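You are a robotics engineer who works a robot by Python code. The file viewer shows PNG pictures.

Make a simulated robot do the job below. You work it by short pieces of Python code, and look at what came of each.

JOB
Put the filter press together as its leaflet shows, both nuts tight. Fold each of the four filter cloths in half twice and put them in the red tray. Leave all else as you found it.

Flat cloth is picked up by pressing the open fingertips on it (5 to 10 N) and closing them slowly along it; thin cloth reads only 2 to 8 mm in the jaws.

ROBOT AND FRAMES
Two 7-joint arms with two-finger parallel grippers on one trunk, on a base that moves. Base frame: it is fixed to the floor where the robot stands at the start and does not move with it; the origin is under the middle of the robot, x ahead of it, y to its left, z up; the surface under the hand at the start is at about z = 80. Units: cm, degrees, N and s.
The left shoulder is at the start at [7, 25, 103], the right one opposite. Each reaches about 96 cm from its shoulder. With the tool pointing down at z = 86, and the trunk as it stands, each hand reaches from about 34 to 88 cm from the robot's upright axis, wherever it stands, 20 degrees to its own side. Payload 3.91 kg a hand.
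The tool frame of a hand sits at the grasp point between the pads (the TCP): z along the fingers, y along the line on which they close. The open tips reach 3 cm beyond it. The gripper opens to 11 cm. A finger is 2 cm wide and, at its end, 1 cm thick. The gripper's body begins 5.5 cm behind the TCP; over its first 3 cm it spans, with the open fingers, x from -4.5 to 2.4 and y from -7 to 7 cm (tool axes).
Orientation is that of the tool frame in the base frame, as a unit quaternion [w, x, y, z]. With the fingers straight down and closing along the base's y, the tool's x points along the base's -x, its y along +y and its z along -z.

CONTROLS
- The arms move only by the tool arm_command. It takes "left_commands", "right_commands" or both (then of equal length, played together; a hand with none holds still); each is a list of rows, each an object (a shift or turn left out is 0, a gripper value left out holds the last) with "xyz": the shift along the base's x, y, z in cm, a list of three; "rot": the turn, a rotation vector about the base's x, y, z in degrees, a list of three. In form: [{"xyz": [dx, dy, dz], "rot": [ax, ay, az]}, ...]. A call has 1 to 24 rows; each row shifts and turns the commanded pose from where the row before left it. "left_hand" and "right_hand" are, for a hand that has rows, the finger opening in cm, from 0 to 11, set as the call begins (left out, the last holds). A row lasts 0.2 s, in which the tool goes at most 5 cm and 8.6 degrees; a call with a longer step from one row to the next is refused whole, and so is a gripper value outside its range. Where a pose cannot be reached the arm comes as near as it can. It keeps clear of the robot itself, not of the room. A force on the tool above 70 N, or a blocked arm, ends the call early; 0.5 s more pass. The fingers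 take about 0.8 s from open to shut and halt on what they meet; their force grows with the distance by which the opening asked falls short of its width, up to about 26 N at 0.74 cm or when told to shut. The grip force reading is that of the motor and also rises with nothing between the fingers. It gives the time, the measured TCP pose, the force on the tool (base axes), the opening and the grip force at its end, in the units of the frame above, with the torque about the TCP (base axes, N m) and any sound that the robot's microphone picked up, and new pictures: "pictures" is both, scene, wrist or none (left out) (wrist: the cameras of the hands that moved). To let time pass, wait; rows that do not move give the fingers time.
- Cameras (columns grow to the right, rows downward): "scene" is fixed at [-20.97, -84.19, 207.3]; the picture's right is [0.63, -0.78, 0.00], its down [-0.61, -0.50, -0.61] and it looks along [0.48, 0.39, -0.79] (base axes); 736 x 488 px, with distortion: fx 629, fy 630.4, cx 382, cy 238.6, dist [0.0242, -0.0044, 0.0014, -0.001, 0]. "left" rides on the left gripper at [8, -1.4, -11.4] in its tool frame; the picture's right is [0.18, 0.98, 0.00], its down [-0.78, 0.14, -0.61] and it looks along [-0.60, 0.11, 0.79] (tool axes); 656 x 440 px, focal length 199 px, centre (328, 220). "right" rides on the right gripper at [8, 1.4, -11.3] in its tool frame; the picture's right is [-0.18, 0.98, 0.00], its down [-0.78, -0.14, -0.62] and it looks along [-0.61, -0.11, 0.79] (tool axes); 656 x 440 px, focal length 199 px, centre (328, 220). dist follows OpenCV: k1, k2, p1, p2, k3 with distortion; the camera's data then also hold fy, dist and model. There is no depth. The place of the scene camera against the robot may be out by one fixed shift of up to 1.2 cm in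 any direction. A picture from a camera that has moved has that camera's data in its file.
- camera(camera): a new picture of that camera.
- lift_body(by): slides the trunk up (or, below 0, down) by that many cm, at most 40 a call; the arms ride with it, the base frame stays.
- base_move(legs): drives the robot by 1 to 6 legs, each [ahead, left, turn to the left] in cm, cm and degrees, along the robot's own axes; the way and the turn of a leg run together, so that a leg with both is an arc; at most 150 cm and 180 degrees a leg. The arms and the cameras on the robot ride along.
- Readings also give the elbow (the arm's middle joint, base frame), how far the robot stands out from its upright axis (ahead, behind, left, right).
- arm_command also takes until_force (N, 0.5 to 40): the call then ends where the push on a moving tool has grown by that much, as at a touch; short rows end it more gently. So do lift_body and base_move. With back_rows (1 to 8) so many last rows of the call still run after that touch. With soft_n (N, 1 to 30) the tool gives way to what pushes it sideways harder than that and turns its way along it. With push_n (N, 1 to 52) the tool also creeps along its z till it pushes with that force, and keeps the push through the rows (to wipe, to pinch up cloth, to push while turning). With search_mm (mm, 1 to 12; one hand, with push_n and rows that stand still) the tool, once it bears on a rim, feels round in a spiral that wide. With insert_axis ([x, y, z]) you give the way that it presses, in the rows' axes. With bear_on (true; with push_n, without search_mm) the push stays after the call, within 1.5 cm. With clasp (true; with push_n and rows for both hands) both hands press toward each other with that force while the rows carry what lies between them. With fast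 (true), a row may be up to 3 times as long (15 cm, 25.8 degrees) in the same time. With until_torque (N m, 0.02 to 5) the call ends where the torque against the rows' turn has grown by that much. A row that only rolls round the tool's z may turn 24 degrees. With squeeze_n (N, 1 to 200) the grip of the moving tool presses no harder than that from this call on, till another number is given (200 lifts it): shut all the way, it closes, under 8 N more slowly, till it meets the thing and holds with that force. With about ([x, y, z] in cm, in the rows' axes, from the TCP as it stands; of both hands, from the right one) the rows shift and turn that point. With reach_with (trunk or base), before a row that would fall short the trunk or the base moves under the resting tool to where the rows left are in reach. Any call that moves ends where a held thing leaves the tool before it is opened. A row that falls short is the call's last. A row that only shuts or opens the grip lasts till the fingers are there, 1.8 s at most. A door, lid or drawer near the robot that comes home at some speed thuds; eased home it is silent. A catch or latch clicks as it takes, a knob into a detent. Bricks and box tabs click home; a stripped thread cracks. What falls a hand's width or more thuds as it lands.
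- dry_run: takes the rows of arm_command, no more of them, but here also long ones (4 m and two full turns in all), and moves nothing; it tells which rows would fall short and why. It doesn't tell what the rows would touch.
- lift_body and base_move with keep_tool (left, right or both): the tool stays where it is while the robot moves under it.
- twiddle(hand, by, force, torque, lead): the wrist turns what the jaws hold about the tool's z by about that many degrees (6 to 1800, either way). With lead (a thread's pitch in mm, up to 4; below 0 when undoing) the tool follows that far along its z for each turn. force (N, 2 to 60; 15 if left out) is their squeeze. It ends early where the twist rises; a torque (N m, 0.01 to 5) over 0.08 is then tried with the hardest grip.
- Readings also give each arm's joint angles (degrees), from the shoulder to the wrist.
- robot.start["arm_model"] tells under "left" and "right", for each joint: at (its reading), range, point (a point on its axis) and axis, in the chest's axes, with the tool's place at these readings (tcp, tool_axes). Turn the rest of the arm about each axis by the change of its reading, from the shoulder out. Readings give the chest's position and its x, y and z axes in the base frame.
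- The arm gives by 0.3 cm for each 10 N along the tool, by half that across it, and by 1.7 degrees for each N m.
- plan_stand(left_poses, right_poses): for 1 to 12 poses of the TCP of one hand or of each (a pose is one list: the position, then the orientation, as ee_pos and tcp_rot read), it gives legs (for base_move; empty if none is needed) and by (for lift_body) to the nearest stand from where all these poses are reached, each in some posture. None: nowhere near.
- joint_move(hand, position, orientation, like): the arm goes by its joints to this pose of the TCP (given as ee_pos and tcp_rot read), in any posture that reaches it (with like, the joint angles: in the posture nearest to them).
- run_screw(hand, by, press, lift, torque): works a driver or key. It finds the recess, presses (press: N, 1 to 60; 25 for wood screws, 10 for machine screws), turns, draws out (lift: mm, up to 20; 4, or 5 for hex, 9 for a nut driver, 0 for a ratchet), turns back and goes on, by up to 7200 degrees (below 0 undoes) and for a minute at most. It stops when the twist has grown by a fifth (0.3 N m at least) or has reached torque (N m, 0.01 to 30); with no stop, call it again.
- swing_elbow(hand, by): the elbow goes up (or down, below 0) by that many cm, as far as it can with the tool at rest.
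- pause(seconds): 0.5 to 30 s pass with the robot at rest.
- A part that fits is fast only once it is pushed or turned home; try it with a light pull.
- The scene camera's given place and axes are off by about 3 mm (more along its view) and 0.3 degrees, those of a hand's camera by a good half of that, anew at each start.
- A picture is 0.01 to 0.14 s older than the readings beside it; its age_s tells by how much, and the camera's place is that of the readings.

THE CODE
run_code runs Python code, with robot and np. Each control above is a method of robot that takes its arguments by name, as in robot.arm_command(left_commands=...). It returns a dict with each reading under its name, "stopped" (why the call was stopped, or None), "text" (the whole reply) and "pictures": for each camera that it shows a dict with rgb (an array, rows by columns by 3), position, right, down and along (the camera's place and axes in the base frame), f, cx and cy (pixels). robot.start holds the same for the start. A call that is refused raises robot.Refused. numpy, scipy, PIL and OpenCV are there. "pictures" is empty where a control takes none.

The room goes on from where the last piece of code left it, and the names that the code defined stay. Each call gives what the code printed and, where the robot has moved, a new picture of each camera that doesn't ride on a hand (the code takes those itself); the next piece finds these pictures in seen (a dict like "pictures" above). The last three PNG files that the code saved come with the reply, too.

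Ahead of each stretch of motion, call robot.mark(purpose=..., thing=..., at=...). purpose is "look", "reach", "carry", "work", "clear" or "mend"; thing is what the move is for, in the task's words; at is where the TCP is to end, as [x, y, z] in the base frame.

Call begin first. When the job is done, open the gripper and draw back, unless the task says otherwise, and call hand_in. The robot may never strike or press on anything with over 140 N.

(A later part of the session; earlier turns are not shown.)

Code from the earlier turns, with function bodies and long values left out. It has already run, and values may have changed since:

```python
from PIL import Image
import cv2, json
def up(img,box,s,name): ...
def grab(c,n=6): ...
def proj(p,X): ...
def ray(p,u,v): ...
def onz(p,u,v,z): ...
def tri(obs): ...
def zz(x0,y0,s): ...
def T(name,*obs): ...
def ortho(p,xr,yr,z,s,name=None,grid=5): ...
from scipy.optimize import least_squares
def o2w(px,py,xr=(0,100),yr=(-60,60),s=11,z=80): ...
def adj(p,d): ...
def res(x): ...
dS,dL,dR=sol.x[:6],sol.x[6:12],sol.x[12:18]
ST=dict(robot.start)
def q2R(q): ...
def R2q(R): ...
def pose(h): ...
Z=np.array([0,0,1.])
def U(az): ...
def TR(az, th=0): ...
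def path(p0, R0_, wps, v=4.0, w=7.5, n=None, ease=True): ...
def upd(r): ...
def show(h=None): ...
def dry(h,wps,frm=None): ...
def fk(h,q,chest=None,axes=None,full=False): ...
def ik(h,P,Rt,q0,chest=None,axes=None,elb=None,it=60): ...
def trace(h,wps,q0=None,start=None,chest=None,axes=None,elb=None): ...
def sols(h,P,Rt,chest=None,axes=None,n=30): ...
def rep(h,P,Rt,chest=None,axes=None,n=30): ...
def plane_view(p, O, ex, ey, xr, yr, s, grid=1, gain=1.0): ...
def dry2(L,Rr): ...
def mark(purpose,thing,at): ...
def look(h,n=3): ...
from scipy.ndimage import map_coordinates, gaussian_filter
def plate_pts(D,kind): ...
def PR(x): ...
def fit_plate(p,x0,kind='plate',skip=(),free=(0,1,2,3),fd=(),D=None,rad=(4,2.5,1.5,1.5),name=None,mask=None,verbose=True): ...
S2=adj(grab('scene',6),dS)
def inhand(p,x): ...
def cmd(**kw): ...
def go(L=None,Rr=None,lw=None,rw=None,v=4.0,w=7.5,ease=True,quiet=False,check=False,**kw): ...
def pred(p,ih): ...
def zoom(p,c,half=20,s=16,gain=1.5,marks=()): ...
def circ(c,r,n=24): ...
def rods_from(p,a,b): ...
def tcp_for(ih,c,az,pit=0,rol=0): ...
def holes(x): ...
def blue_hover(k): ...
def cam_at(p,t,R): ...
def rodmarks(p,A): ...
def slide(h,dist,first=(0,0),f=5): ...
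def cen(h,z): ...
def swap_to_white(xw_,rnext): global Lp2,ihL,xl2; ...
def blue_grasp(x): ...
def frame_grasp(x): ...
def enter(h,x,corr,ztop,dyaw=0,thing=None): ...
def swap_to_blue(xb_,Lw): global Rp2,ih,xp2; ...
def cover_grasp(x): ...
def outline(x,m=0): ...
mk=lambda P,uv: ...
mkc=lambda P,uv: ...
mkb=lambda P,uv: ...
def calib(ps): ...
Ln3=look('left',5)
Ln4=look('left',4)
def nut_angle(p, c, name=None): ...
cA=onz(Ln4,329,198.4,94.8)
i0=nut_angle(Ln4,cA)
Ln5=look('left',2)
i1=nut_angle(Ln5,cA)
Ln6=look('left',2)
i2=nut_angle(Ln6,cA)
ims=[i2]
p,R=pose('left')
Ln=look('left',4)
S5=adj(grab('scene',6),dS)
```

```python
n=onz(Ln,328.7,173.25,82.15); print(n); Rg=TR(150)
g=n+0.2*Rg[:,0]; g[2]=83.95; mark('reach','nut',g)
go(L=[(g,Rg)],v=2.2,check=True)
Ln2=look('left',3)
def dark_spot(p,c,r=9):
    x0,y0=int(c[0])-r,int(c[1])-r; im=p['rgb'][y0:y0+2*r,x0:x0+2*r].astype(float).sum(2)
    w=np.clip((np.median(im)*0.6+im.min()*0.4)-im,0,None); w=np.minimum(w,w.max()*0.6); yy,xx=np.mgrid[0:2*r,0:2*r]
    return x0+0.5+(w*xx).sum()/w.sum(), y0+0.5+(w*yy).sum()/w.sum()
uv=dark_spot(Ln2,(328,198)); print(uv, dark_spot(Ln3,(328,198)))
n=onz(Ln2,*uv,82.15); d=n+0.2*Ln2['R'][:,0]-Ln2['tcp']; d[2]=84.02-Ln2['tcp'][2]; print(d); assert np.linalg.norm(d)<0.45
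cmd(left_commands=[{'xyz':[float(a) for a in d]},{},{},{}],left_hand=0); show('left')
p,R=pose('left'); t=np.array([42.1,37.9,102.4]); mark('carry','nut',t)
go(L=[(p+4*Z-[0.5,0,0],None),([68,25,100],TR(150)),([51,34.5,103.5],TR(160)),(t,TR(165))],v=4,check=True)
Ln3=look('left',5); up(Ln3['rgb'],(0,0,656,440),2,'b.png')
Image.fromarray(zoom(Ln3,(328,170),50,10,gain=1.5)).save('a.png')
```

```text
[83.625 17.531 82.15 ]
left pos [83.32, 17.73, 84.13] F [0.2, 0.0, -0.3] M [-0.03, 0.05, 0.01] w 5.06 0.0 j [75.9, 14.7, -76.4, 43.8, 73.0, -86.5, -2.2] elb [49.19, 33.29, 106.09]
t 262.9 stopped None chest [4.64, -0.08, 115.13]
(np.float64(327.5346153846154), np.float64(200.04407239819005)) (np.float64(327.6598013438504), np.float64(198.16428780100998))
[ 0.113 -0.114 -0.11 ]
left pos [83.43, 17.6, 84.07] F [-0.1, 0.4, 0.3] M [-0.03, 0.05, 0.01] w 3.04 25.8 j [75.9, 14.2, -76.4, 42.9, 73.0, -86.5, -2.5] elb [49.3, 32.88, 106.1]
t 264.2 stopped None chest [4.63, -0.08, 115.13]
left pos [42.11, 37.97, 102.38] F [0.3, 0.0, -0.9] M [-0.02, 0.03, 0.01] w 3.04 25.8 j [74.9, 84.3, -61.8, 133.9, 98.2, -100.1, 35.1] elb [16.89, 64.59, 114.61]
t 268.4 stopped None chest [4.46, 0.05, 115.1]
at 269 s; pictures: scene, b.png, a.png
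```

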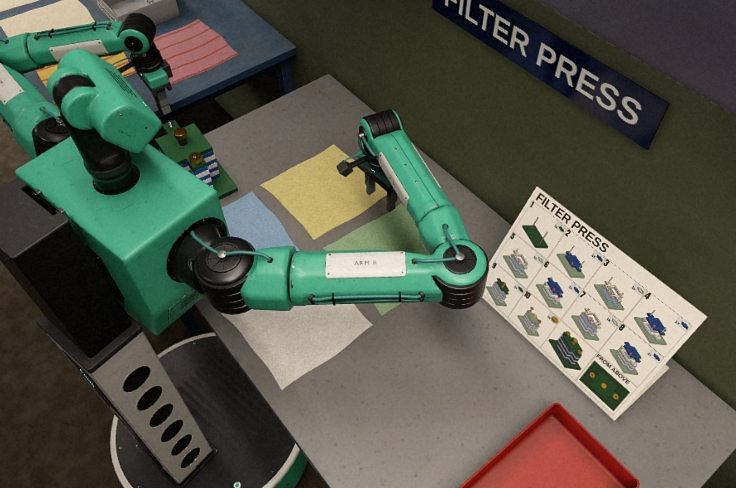

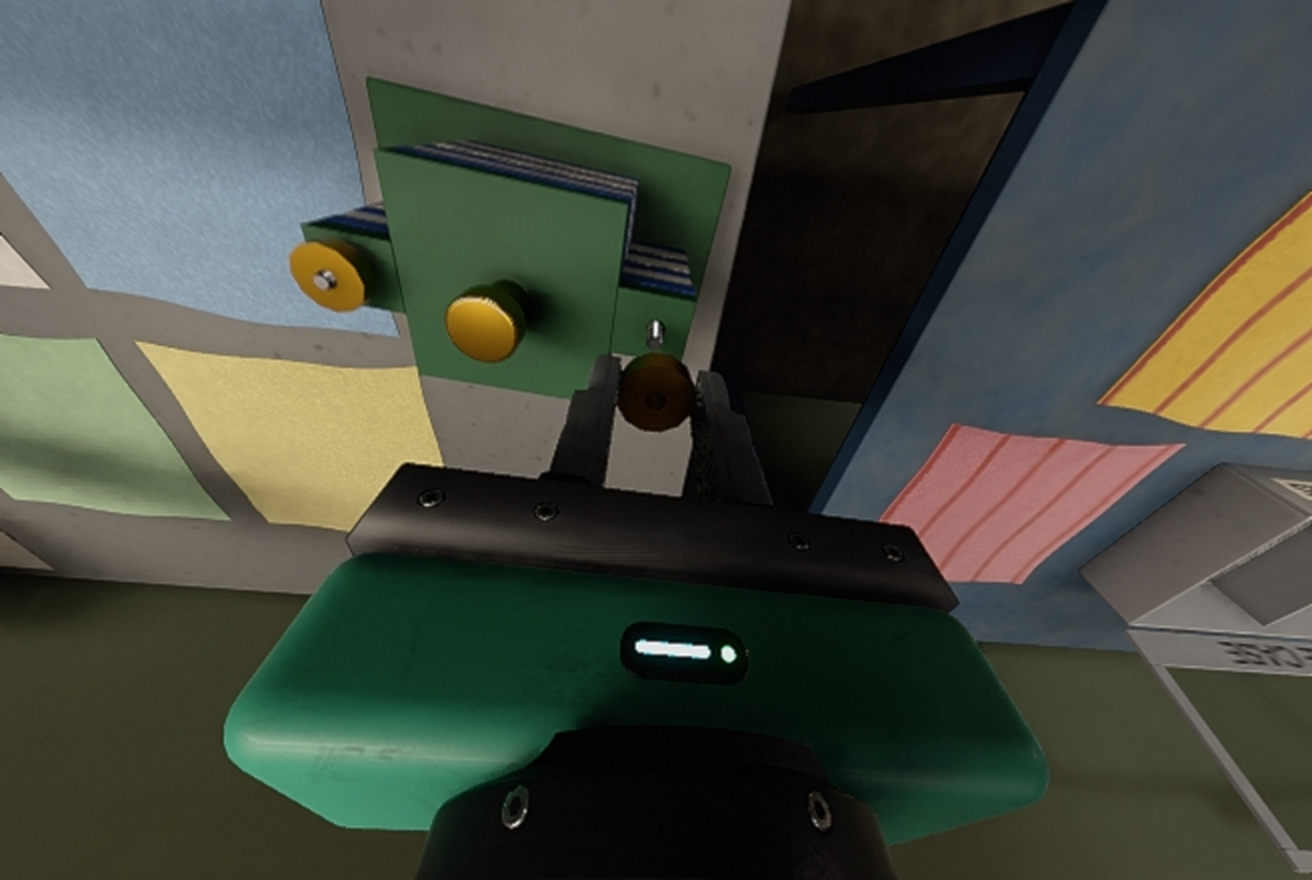

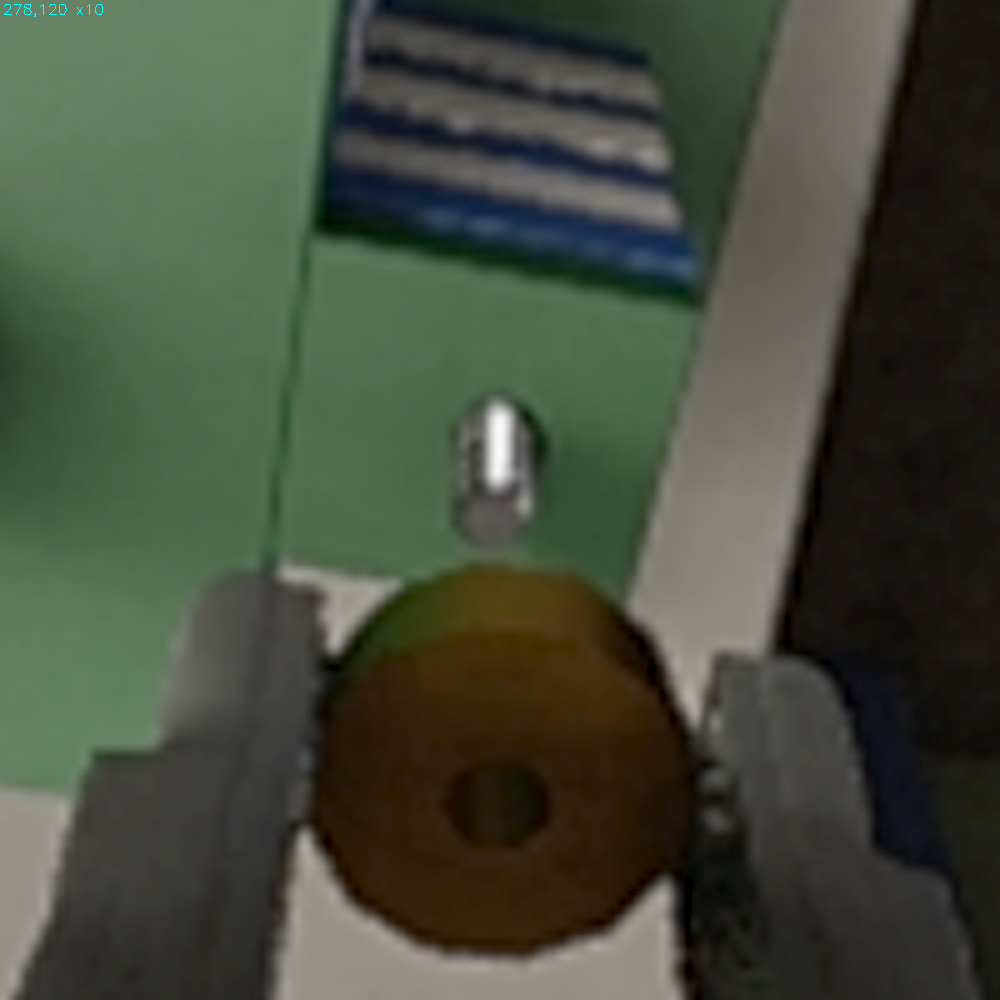

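```python
xq,_=fit_plate(Ln3,[40.3,30.2,93.1,75.6,0,0],skip=('hole','lug-1','end-1'),rad=(4,3,2,1.5)); print(holes(xq))
B_=onz(Ln3,327.2,171.8,xq[2]+2.03); print(B_)
n=onz(Ln3,327.7,200.3,Ln3['tcp'][2]-1.9); nt=Ln3['R'].T@(n-Ln3['tcp']); print(nt)
Rg=TR(165); t=B_-Rg@nt; t[2]=B_[2]+4.1; mark('carry','nut',t-2.2*Z)
go(L=[(t,Rg)],v=1.8,quiet=True); print(pose('left')[1][:,2])
p,R=pose('left'); d=B_-(p+R@nt); print(d)
r=cmd(left_commands=[{'xyz':[float(d[0]),float(d[1]),-0.15]}]+[{'xyz':[0,0,-0.14]}]*17,until_force=3); show('left')
Ln4=look('left',4); Image.fromarray(zoom(Ln4,(328,180),40,12,gain=1.8)).save('a.png')
```

```text
pose [40.29 30.36 93.15 74.46  0.    0.  ] {} n 96 med 0.19
(array([38.209, 22.897, 93.155]), array([42.362, 37.83 , 93.155]))
[42.31  37.722 95.185]
[-0.233 -0.09   1.901]
[-0.001  0.006 -1.   ]
[ 0.04   0.007 -2.103]
["stopped in row 16 (left hand): the force on the tool changed by as much as was asked; the commanded pose now lies on the row's line, as far along as the tool got"]
left pos [42.08, 37.83, 97.21] F [-0.4, 0.4, -0.2] M [-0.02, 0.07, 0.04] w 2.98 26.5 j [68.9, 84.7, -65.6, 135.1, 90.8, -94.0, 35.1] elb [16.5, 64.69, 113.9]
t 273.9 stopped stopped in row 16 (left hand): the force on the tool changed by as much as was asked; the commanded pose now lies on the row's line, as far along as the tool got chest [4.44, 0.05, 115.1]
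at 274 s; pictures: scene, a.png
```

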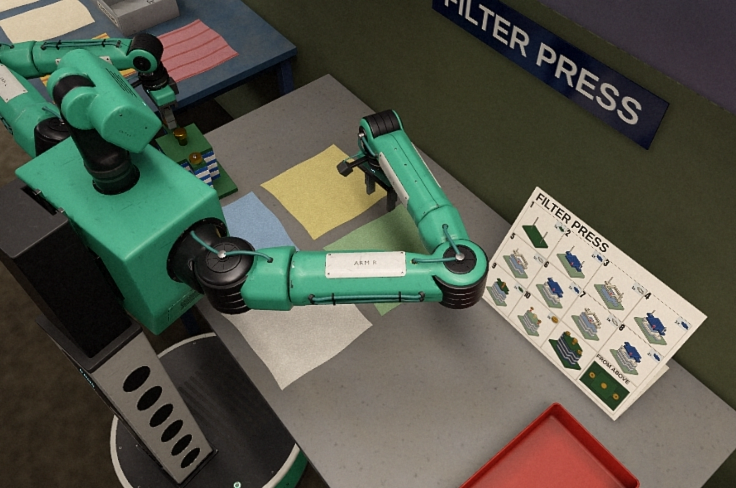

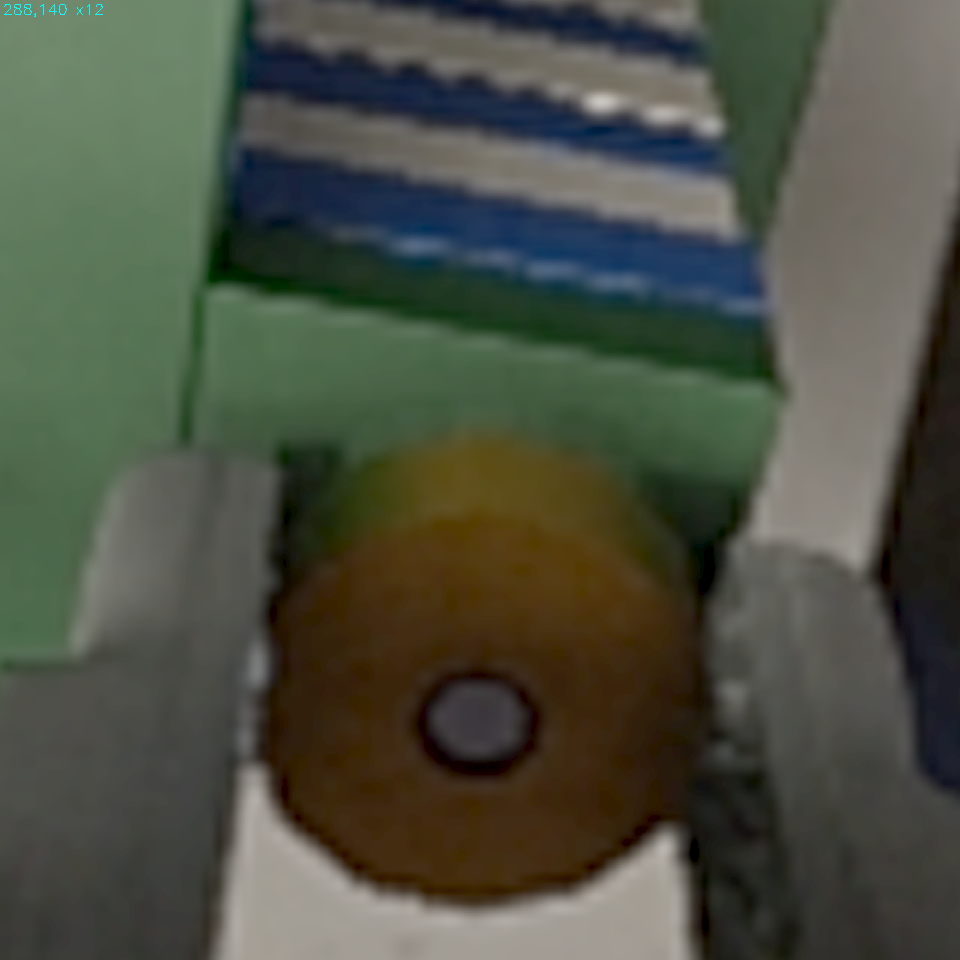

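```python
p,R=pose('left'); mark('work','nut',p-0.5*Z)
r=cmd(left_commands=[{'rot':[0,0,-20]}]*8,push_n=4,until_torque=0.25); show('left')
r=upd(robot.twiddle(hand='left',by=1700,force=15,torque=0.4,lead=1.25)); print(r['text'].split('chest axes')[1]); show('left')
Ln4=look('left',4); Image.fromarray(zoom(Ln4,(328,180),40,12,gain=1.8)).save('a.png'); up(Ln4['rgb'],(0,0,656,440),2,'b.png')
```

```text
left pos [42.39, 37.81, 97.18] F [8.5, 0.8, 0.8] M [0.09, -0.17, 0.04] w 2.91 26.2 j [63.8, 84.8, -60.3, 135.1, 90.3, -93.7, -125.3] elb [16.4, 64.7, 113.72]
t 276.6 stopped None chest [4.57, 0.02, 115.1]
: [[1.0, -0.0001, -0.0028], [0.0001, 1.0, -0.0005], [0.0028, 0.0005, 1.0]]
fingers rolled: 1239.0
strokes: 9
stopped: it turns too hard, or the strokes slip, at about 0.36 N m
left pos [42.22, 37.84, 96.88] F [0.2, 0.2, -0.1] M [-0.05, 0.02, 0.02] w 4.58 0.1 j [35.2, 80.5, -29.7, 134.7, 88.7, -99.9, -116.1] elb [16.9, 64.3, 109.91]
t 331.1 stopped it turns too hard, or the strokes slip, at about 0.36 N m chest [4.44, 0.05, 115.12]
at 331 s; pictures: scene, a.png, b.png
```

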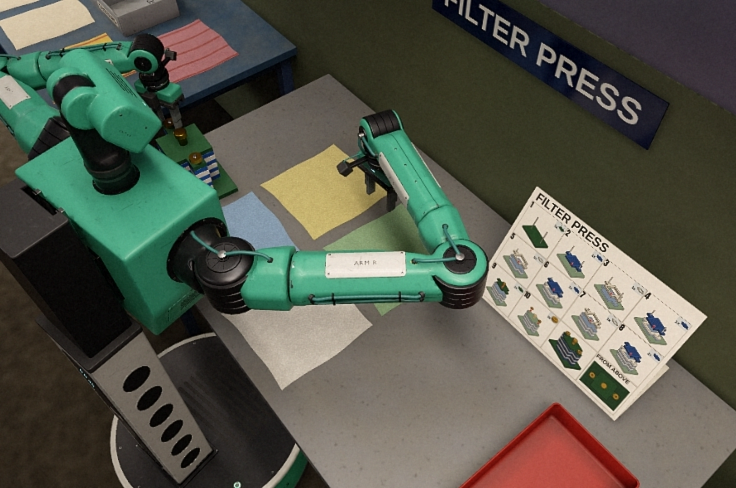

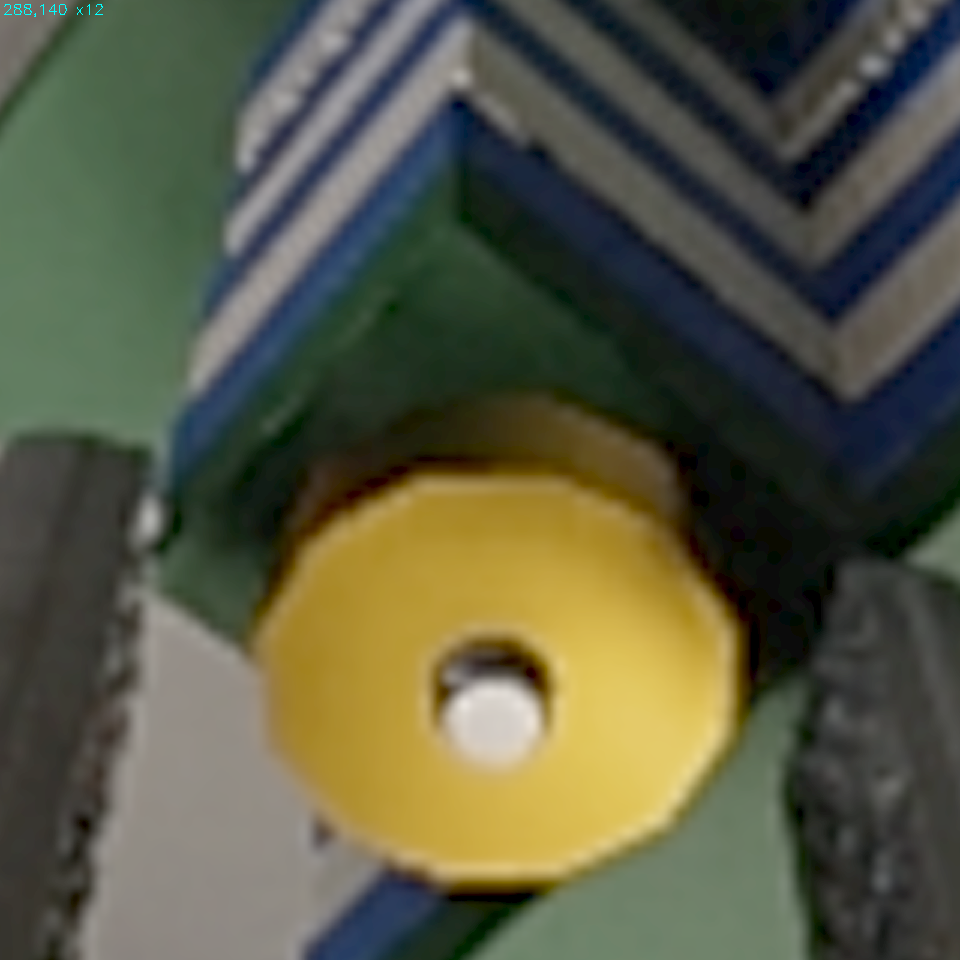

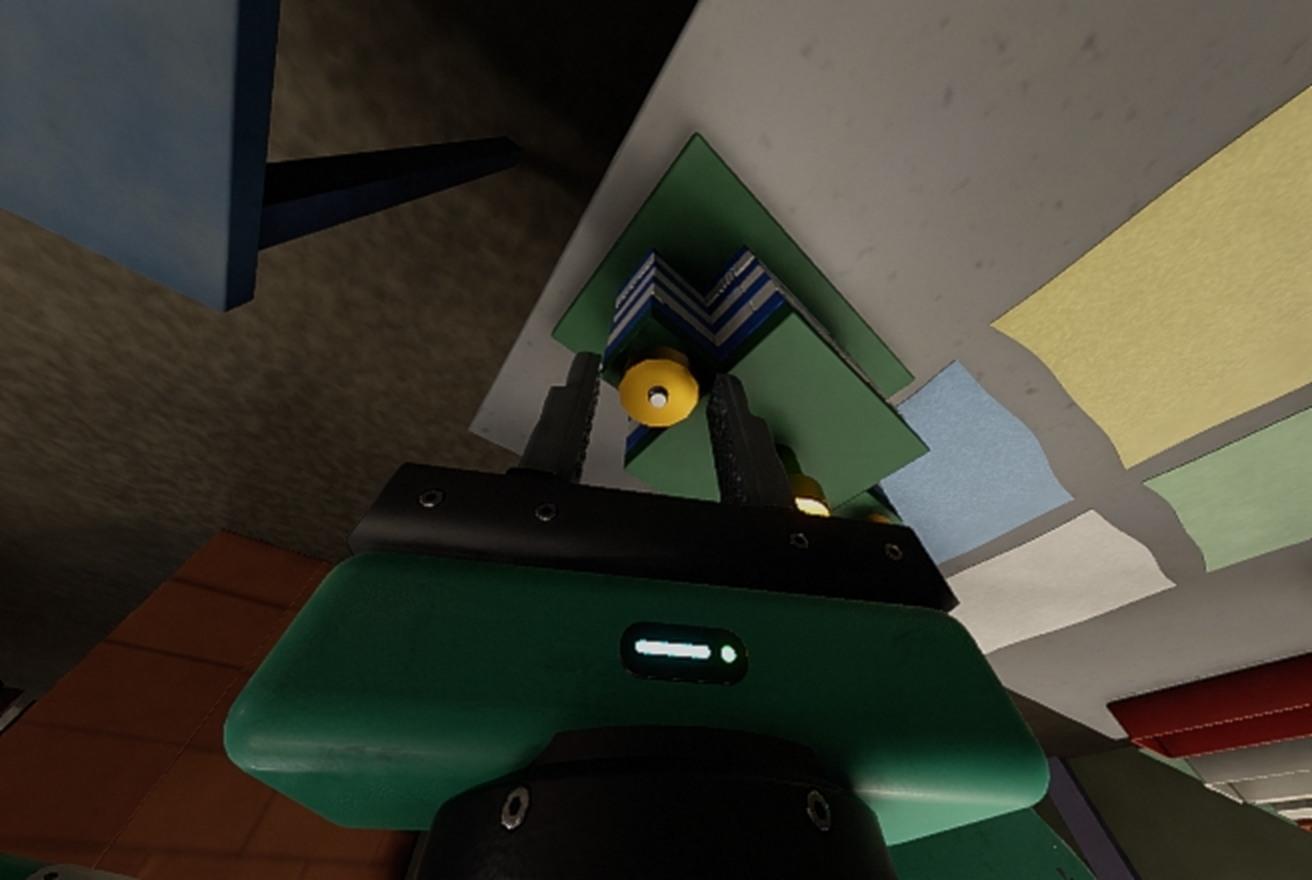

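```python
cB=onz(Ln4,329.1,197.5,94.95); i0=nut_angle(Ln4,cB)
mark('work','nut',pose('left')[0])
cmd(left_commands=[{'xyz':[0,0,-0.2]},{},{}],left_hand=0); show('left')
r=cmd(left_commands=[{'rot':[0,0,-4.5]}]*10,until_torque=0.6); show('left')
cmd(left_commands=[{},{}],left_hand=5.0)
Ln6=look('left',4); i2=nut_angle(Ln6,cB)
Image.fromarray(np.hstack([i0,i2])).save('a.png')
```

```text
left pos [42.26, 37.75, 96.64] F [-0.5, 0.4, -0.1] M [-0.01, 0.05, 0.12] w 2.94 25.5 j [35.0, 80.2, -30.0, 134.8, 88.1, -99.8, -115.8] elb [17.0, 64.2, 109.8]
t 332.0 stopped None chest [4.44, 0.07, 115.11]
left pos [42.23, 37.75, 96.66] F [-0.9, 0.2, 0.0] M [0.02, 0.03, -0.07] w 2.94 26.0 j [35.3, 80.1, -30.2, 134.9, 87.9, -100.1, -160.8] elb [17.11, 64.2, 109.69]
t 335.4 stopped None chest [4.44, 0.06, 115.11]
at 336 s; pictures: scene, a.png
```

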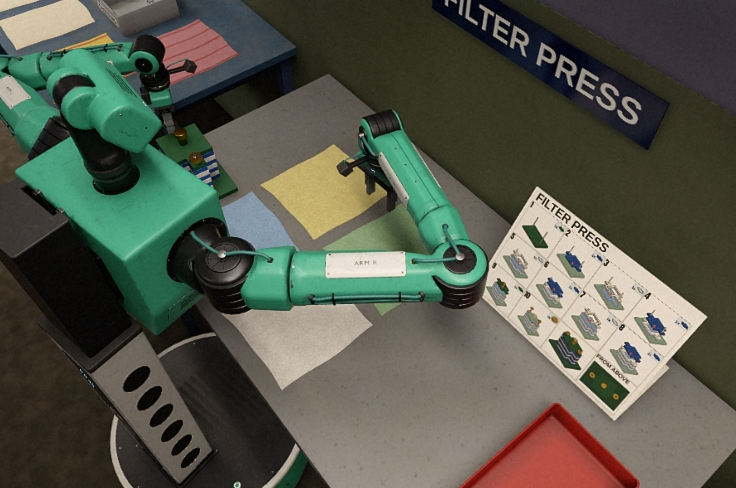

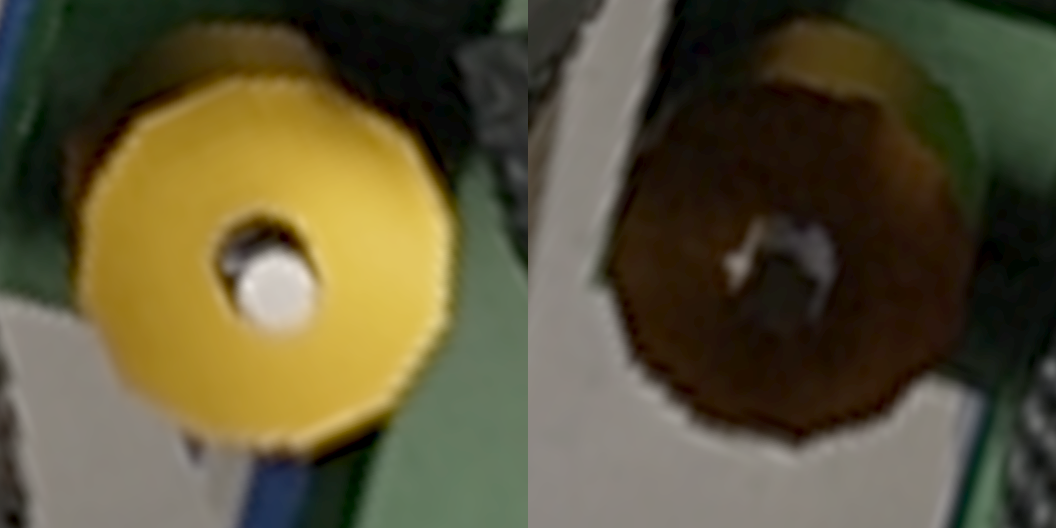

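```python
def az_of(h): R=pose(h)[1]; return round(float(np.degrees(np.arctan2(R[1,0],R[0,0]))),1)
mark('work','nut',pose('left')[0])
cmd(left_commands=[{'rot':[0,0,150/7]}]*7)
La=look('left',3); i0=nut_angle(La,cB)
cmd(left_commands=[{},{},{}],left_hand=0); show('left'); print(az_of('left'))
r=cmd(left_commands=[{'rot':[0,0,-6]}]*12,until_torque=0.45); show('left'); print(az_of('left'))
Lb=look('left',3); i1=nut_angle(Lb,cB)
Image.fromarray(np.hstack([i0,i1])).save('a.png')
```

```text
left pos [42.24, 37.79, 96.66] F [-1.5, 1.3, 0.1] M [-0.1, 0.14, -0.03] w 3.1 26.4 j [33.8, 80.5, -28.7, 134.7, 88.5, -99.3, -11.3] elb [16.78, 64.3, 109.9]
t 338.9 stopped None chest [4.42, 0.07, 115.12]
119.2
['stopped in row 6 (left hand): the torque grew by the amount asked; the commanded pose is now the measured one']
left pos [42.26, 37.78, 96.68] F [-1.6, 0.3, -0.1] M [-0.05, -0.08, 0.05] w 2.98 22.7 j [33.8, 80.5, -28.7, 134.6, 88.6, -99.2, -34.4] elb [16.78, 64.3, 109.9]
t 340.4 stopped stopped in row 6 (left hand): the torque grew by the amount asked; the commanded pose is now the measured one chest [4.42, 0.06, 115.12]
96.2
at 340 s; pictures: scene, a.png
```

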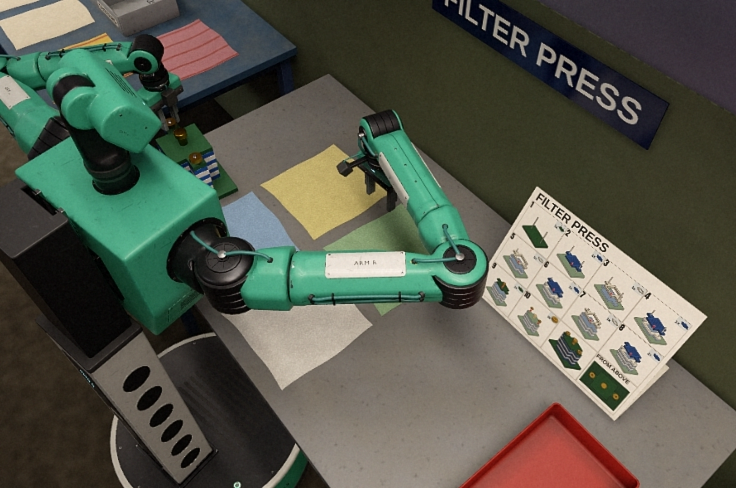

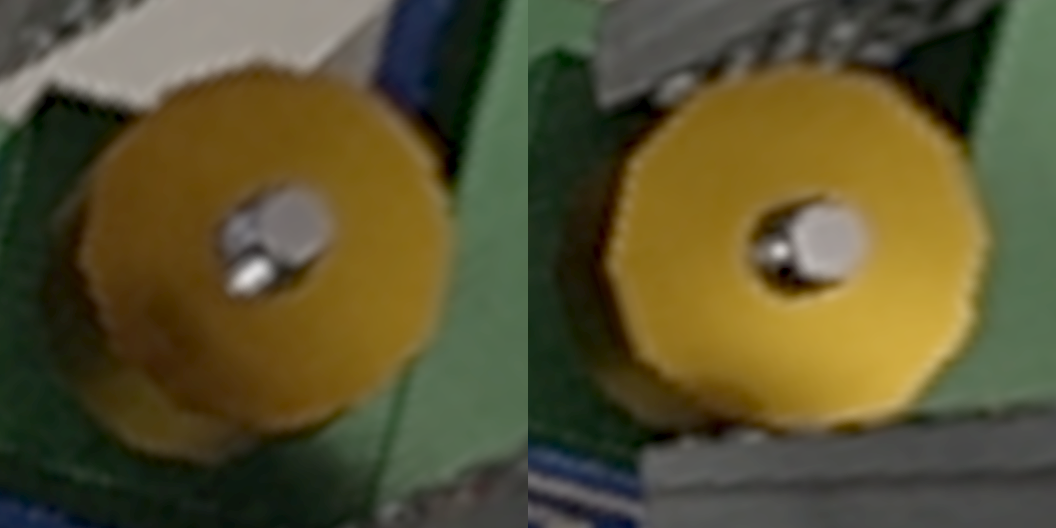

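```python
def poly_angle(p,c):
    # 12th harmonic of the top face's outline radius
    s=100; im=plane_view(p,c,np.array([0,-1.,0]),np.array([-1.,0,0]),(-2.2,2.2),(-2.2,2.2),s,0,1.6).astype(float); im=gaussian_filter(im,(1.5,1.5,0))
    a=np.radians(np.arange(0,360,1.5)); rr=np.arange(1.3,1.8,0.005)
    X=2.2*s-0.5-s*rr[None]*np.sin(a)[:,None]; Y=2.2*s-0.5-s*rr[None]*np.cos(a)[:,None]
    pr=np.stack([map_coordinates(im[...,k],[Y,X],order=1) for k in range(3)],-1); g=np.linalg.norm(pr[:,10:]-pr[:,:-10],axis=2); r=rr[5:-5][g.argmax(1)]; w=np.minimum(g.max(1),30)
    A=np.c_[np.ones_like(a),np.cos(a),np.sin(a),np.cos(12*a),np.sin(12*a)]
    co=least_squares(lambda c:(A@c-r)*w/30,[1.55,0,0,0,0],loss='cauchy',f_scale=0.02).x
    return round(float(np.degrees(np.arctan2(co[4],co[3]))/12),1),round(float(np.hypot(co[3],co[4])),3),np.round(co[:3],2)
for q in(Ln4,Ln6,La,Lb): print(poly_angle(q,cB))
r=cmd(left_commands=[{'rot':[0,0,-4.5]}]*10,until_torque=0.8); show('left'); print(az_of('left'))
cmd(left_commands=[{},{}],left_hand=5.0)
Lc=look('left',4); print(poly_angle(Lc,cB)); Image.fromarray(np.hstack([i1,nut_angle(Lc,cB)])).save('a.png')
```

```text
(11.2, 0.021, array([ 1.55,  0.01, -0.01]))
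(1.8, 0.029, array([1.5 , 0.02, 0.04]))
(-0.4, 0.014, array([ 1.53,  0.14, -0.04]))
(4.2, 0.021, array([ 1.55,  0.13, -0.04]))
left pos [42.3, 37.81, 96.71] F [0.4, 0.0, 0.0] M [-0.21, -0.1, 0.38] w 2.94 21.1 j [34.2, 80.3, -29.0, 134.4, 88.6, -99.8, -78.4] elb [16.9, 64.29, 109.72]
t 343.2 stopped None chest [4.45, 0.01, 115.12]
52.1
(1.7, 0.019, array([ 1.57,  0.04, -0.04]))
at 344 s; pictures: scene, a.png
```

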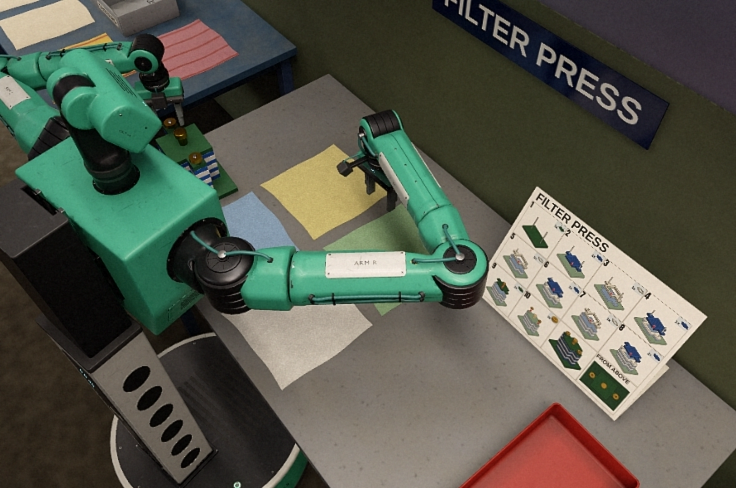

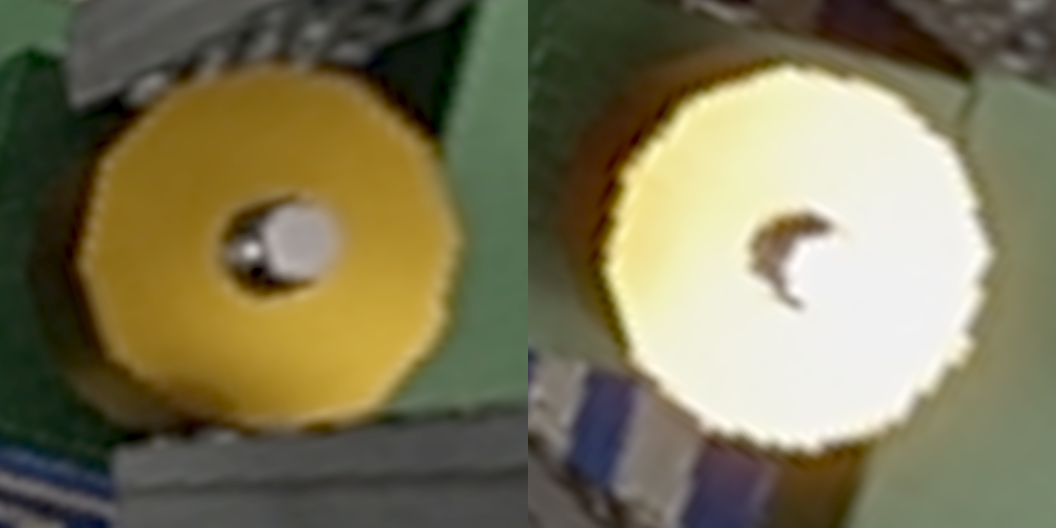

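```python
p,R=pose('left')
print(dry('left',[(p+6*Z,None),([38.2,22.9,102.5],TR(110)),([38.2,22.9,96.65],None)])['text'])
print(poly_angle(Ln5,cA), poly_angle(Ln3,onz(Ln3,163,139,94.8)))
S6=adj(grab('scene',6),dS)
ortho(S5 if False else S2,(0,85),(-110,45),80.45,9,'a.png',10)
```

```text
left hand would fall short: row 3 (row 3: joint 4 at its end (1 is at the shoulder); short by 4.9 cm and 0.0 degrees; the last pose is in reach with the trunk moved by -10.0 cm; with reach_with the robot looks for a place from which the rows are in reach)
(-11.1, 0.023, array([1.57, 0.02, 0.01])) (13.4, 0.016, array([1.53, 0.06, 0.07]))
at 344 s; pictures: scene, a.png
```

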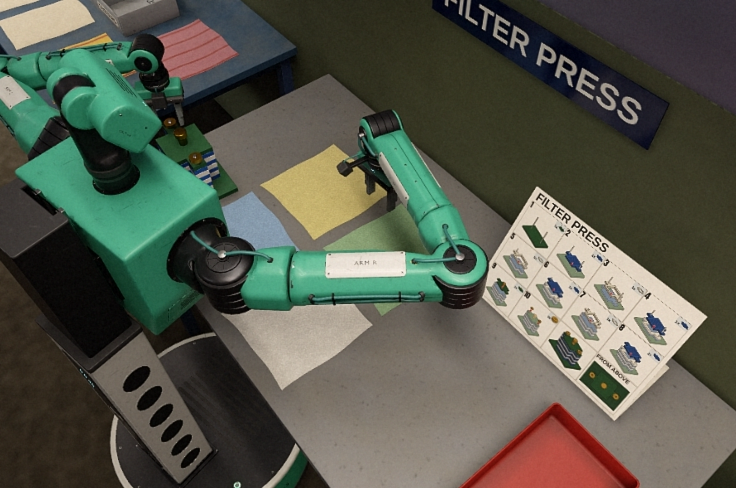

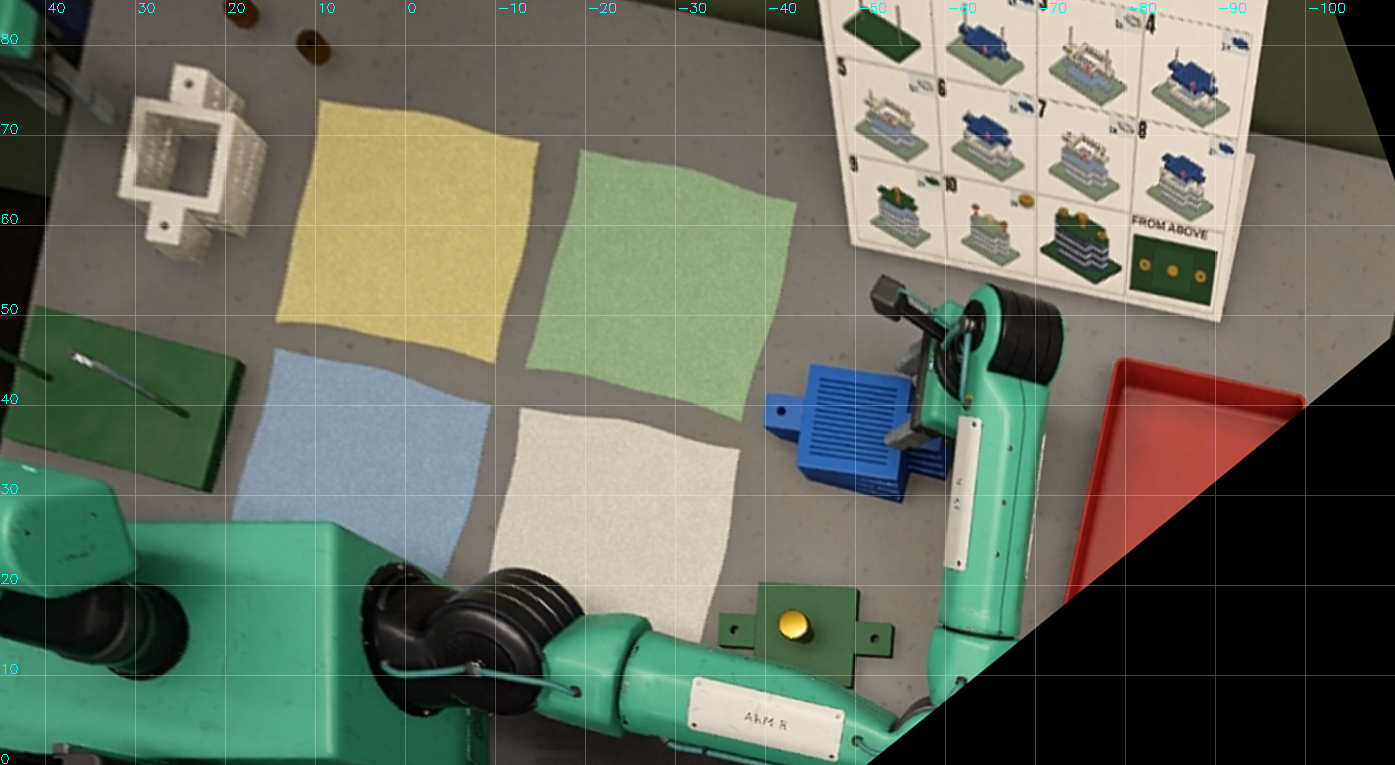

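```python
def unit(v): v=np.array(v,float); return v/np.linalg.norm(v)
def V(x,y,z=0): return np.array([x,y,z],float)
Y=dict(FL=V(73.8,9.6),FR=V(69.2,-14.8),NL=V(49.3,14.4),NR=V(44.8,-10))
dY=unit(Y['NL']+Y['NR']-Y['FL']-Y['FR']); eY=np.cross(dY,Z); print(dY,eY)
azY=float(np.degrees(np.arctan2(eY[1],eY[0]))); print(azY)
gl=Y['FL']+2.8*dY-2.0*eY+87*Z; gr=Y['FR']+2.8*dY+2.0*eY+87*Z
p,R=pose('left'); mark('reach','yellow filter cloth',gl)
go(L=[(p+5.5*Z,None),([54,29,101],TR(65)),([68,12,93],TR(azY)),(gl,TR(azY))],Rr=[([62,-16,94],TR(110)),(gr,TR(azY))],lw=4.2,rw=4.2,check=True)
La=look('left',4);Ra=look('right',4)
up(La['rgb'],(0,0,656,440),2,'a.png');up(Ra['rgb'],(0,0,656,440),2,'b.png')
```

```text
[-0.981  0.193  0.   ] [ 0.193  0.981 -0.   ]
78.89300332262772
left pos [70.7, 8.11, 86.93] F [0.0, 0.1, 0.2] M [-0.04, 0.02, 0.02] w 4.22 0.0 j [72.7, 20.9, -76.2, 79.0, 72.1, -93.8, -45.5] elb [47.59, 37.47, 104.31]
t 348.2 stopped None chest [4.65, -0.03, 115.12]
right pos [66.86, -12.43, 86.9] F [-0.3, 0.0, 0.3] M [0.0, -0.05, 0.0] w 4.22 0.2 j [83.6, 29.9, -93.9, 89.8, -96.0, 83.1, -18.4] elb [46.51, -43.2, 110.99]
t 348.2 stopped None chest [4.65, -0.03, 115.12]
at 348 s; pictures: scene, a.png, b.png
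```

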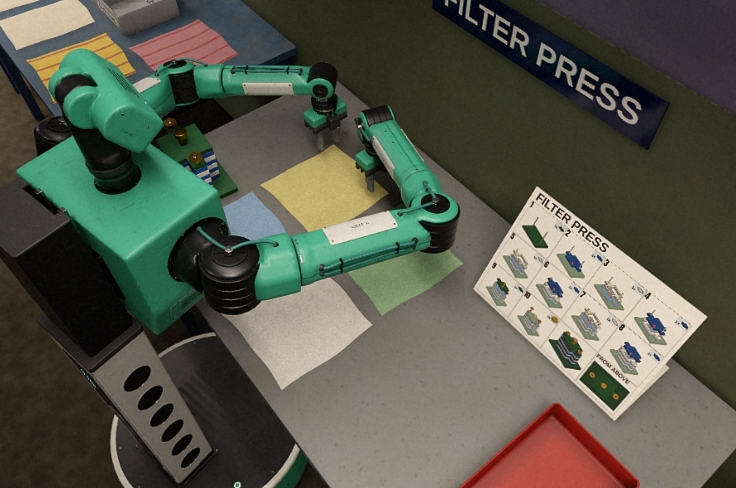

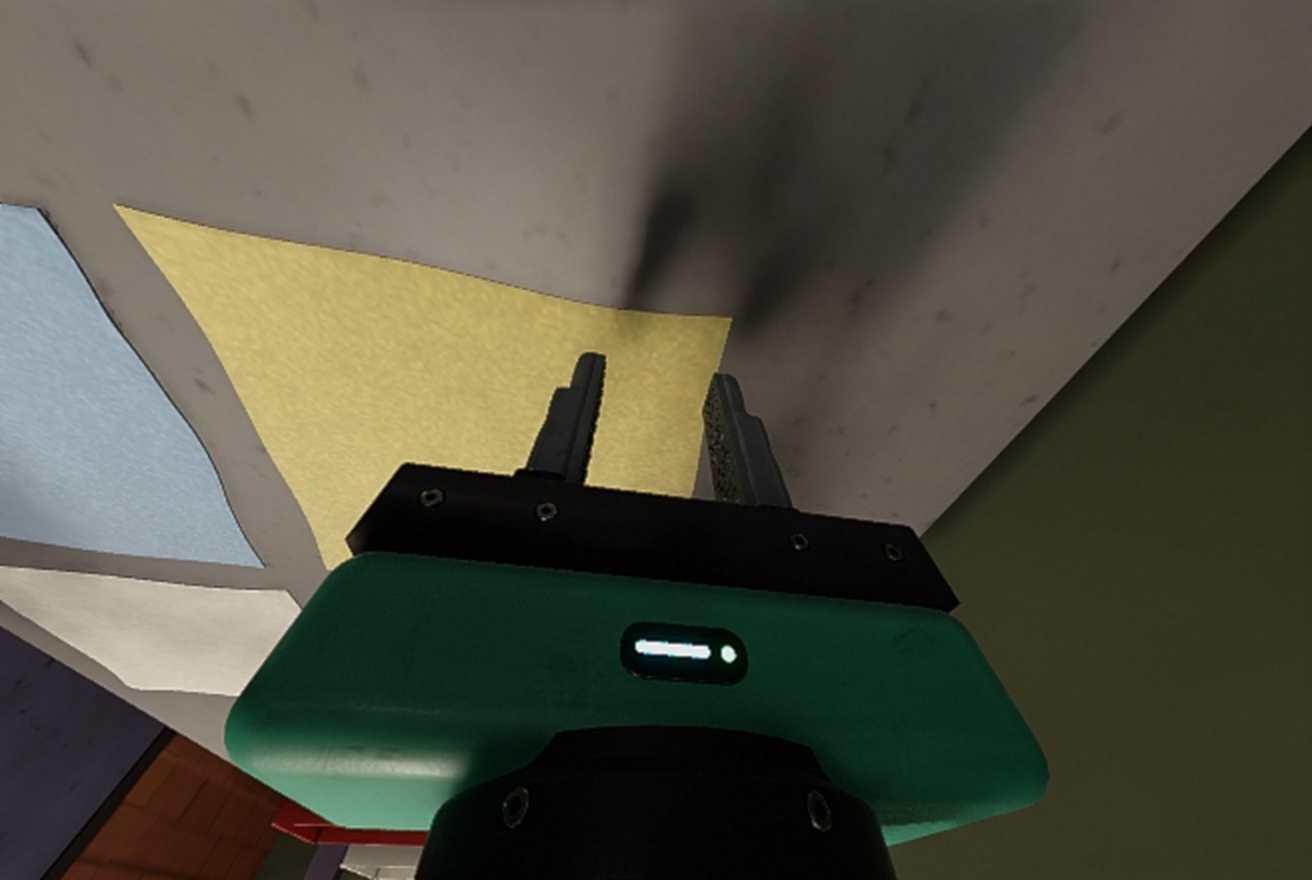

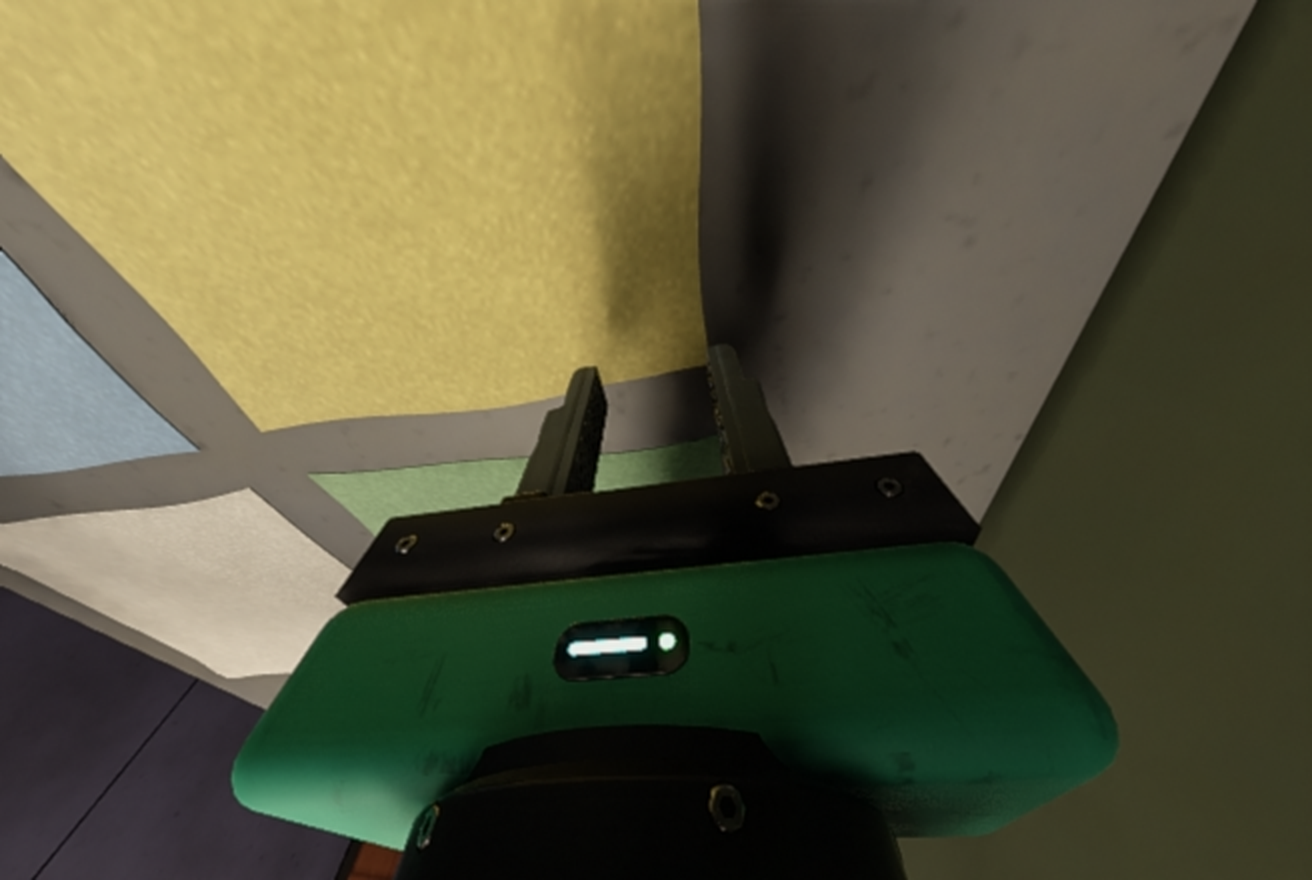

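```python
mark('reach','yellow filter cloth',pose('left')[0])
r=upd(robot.swing_elbow(hand='left',by=14)); show('left')
La=look('left',4)
a=ortho(La,(42,78),(-18,18),80.5,22,None,2); b=ortho(Ra,(42,78),(-18,18),80.65,22,None,2)
for im,h in((a,'left'),(b,'right')):
    p=pose(h)[0]; cv2.circle(im,(int((18-p[1])*22),int((78-p[0])*22)),4,(255,0,0),-1)
Image.fromarray(np.hstack([a,b])).save('a.png')
```

```text
left pos [70.67, 8.11, 86.98] F [0.2, 0.0, 0.0] M [-0.02, 0.02, 0.0] w 4.22 0.1 j [96.8, 19.0, -113.9, 79.2, 100.3, -69.9, -43.7] elb [49.41, 36.29, 118.52]
t 349.7 stopped None chest [4.67, -0.02, 114.8]
at 350 s; pictures: scene, a.png
```

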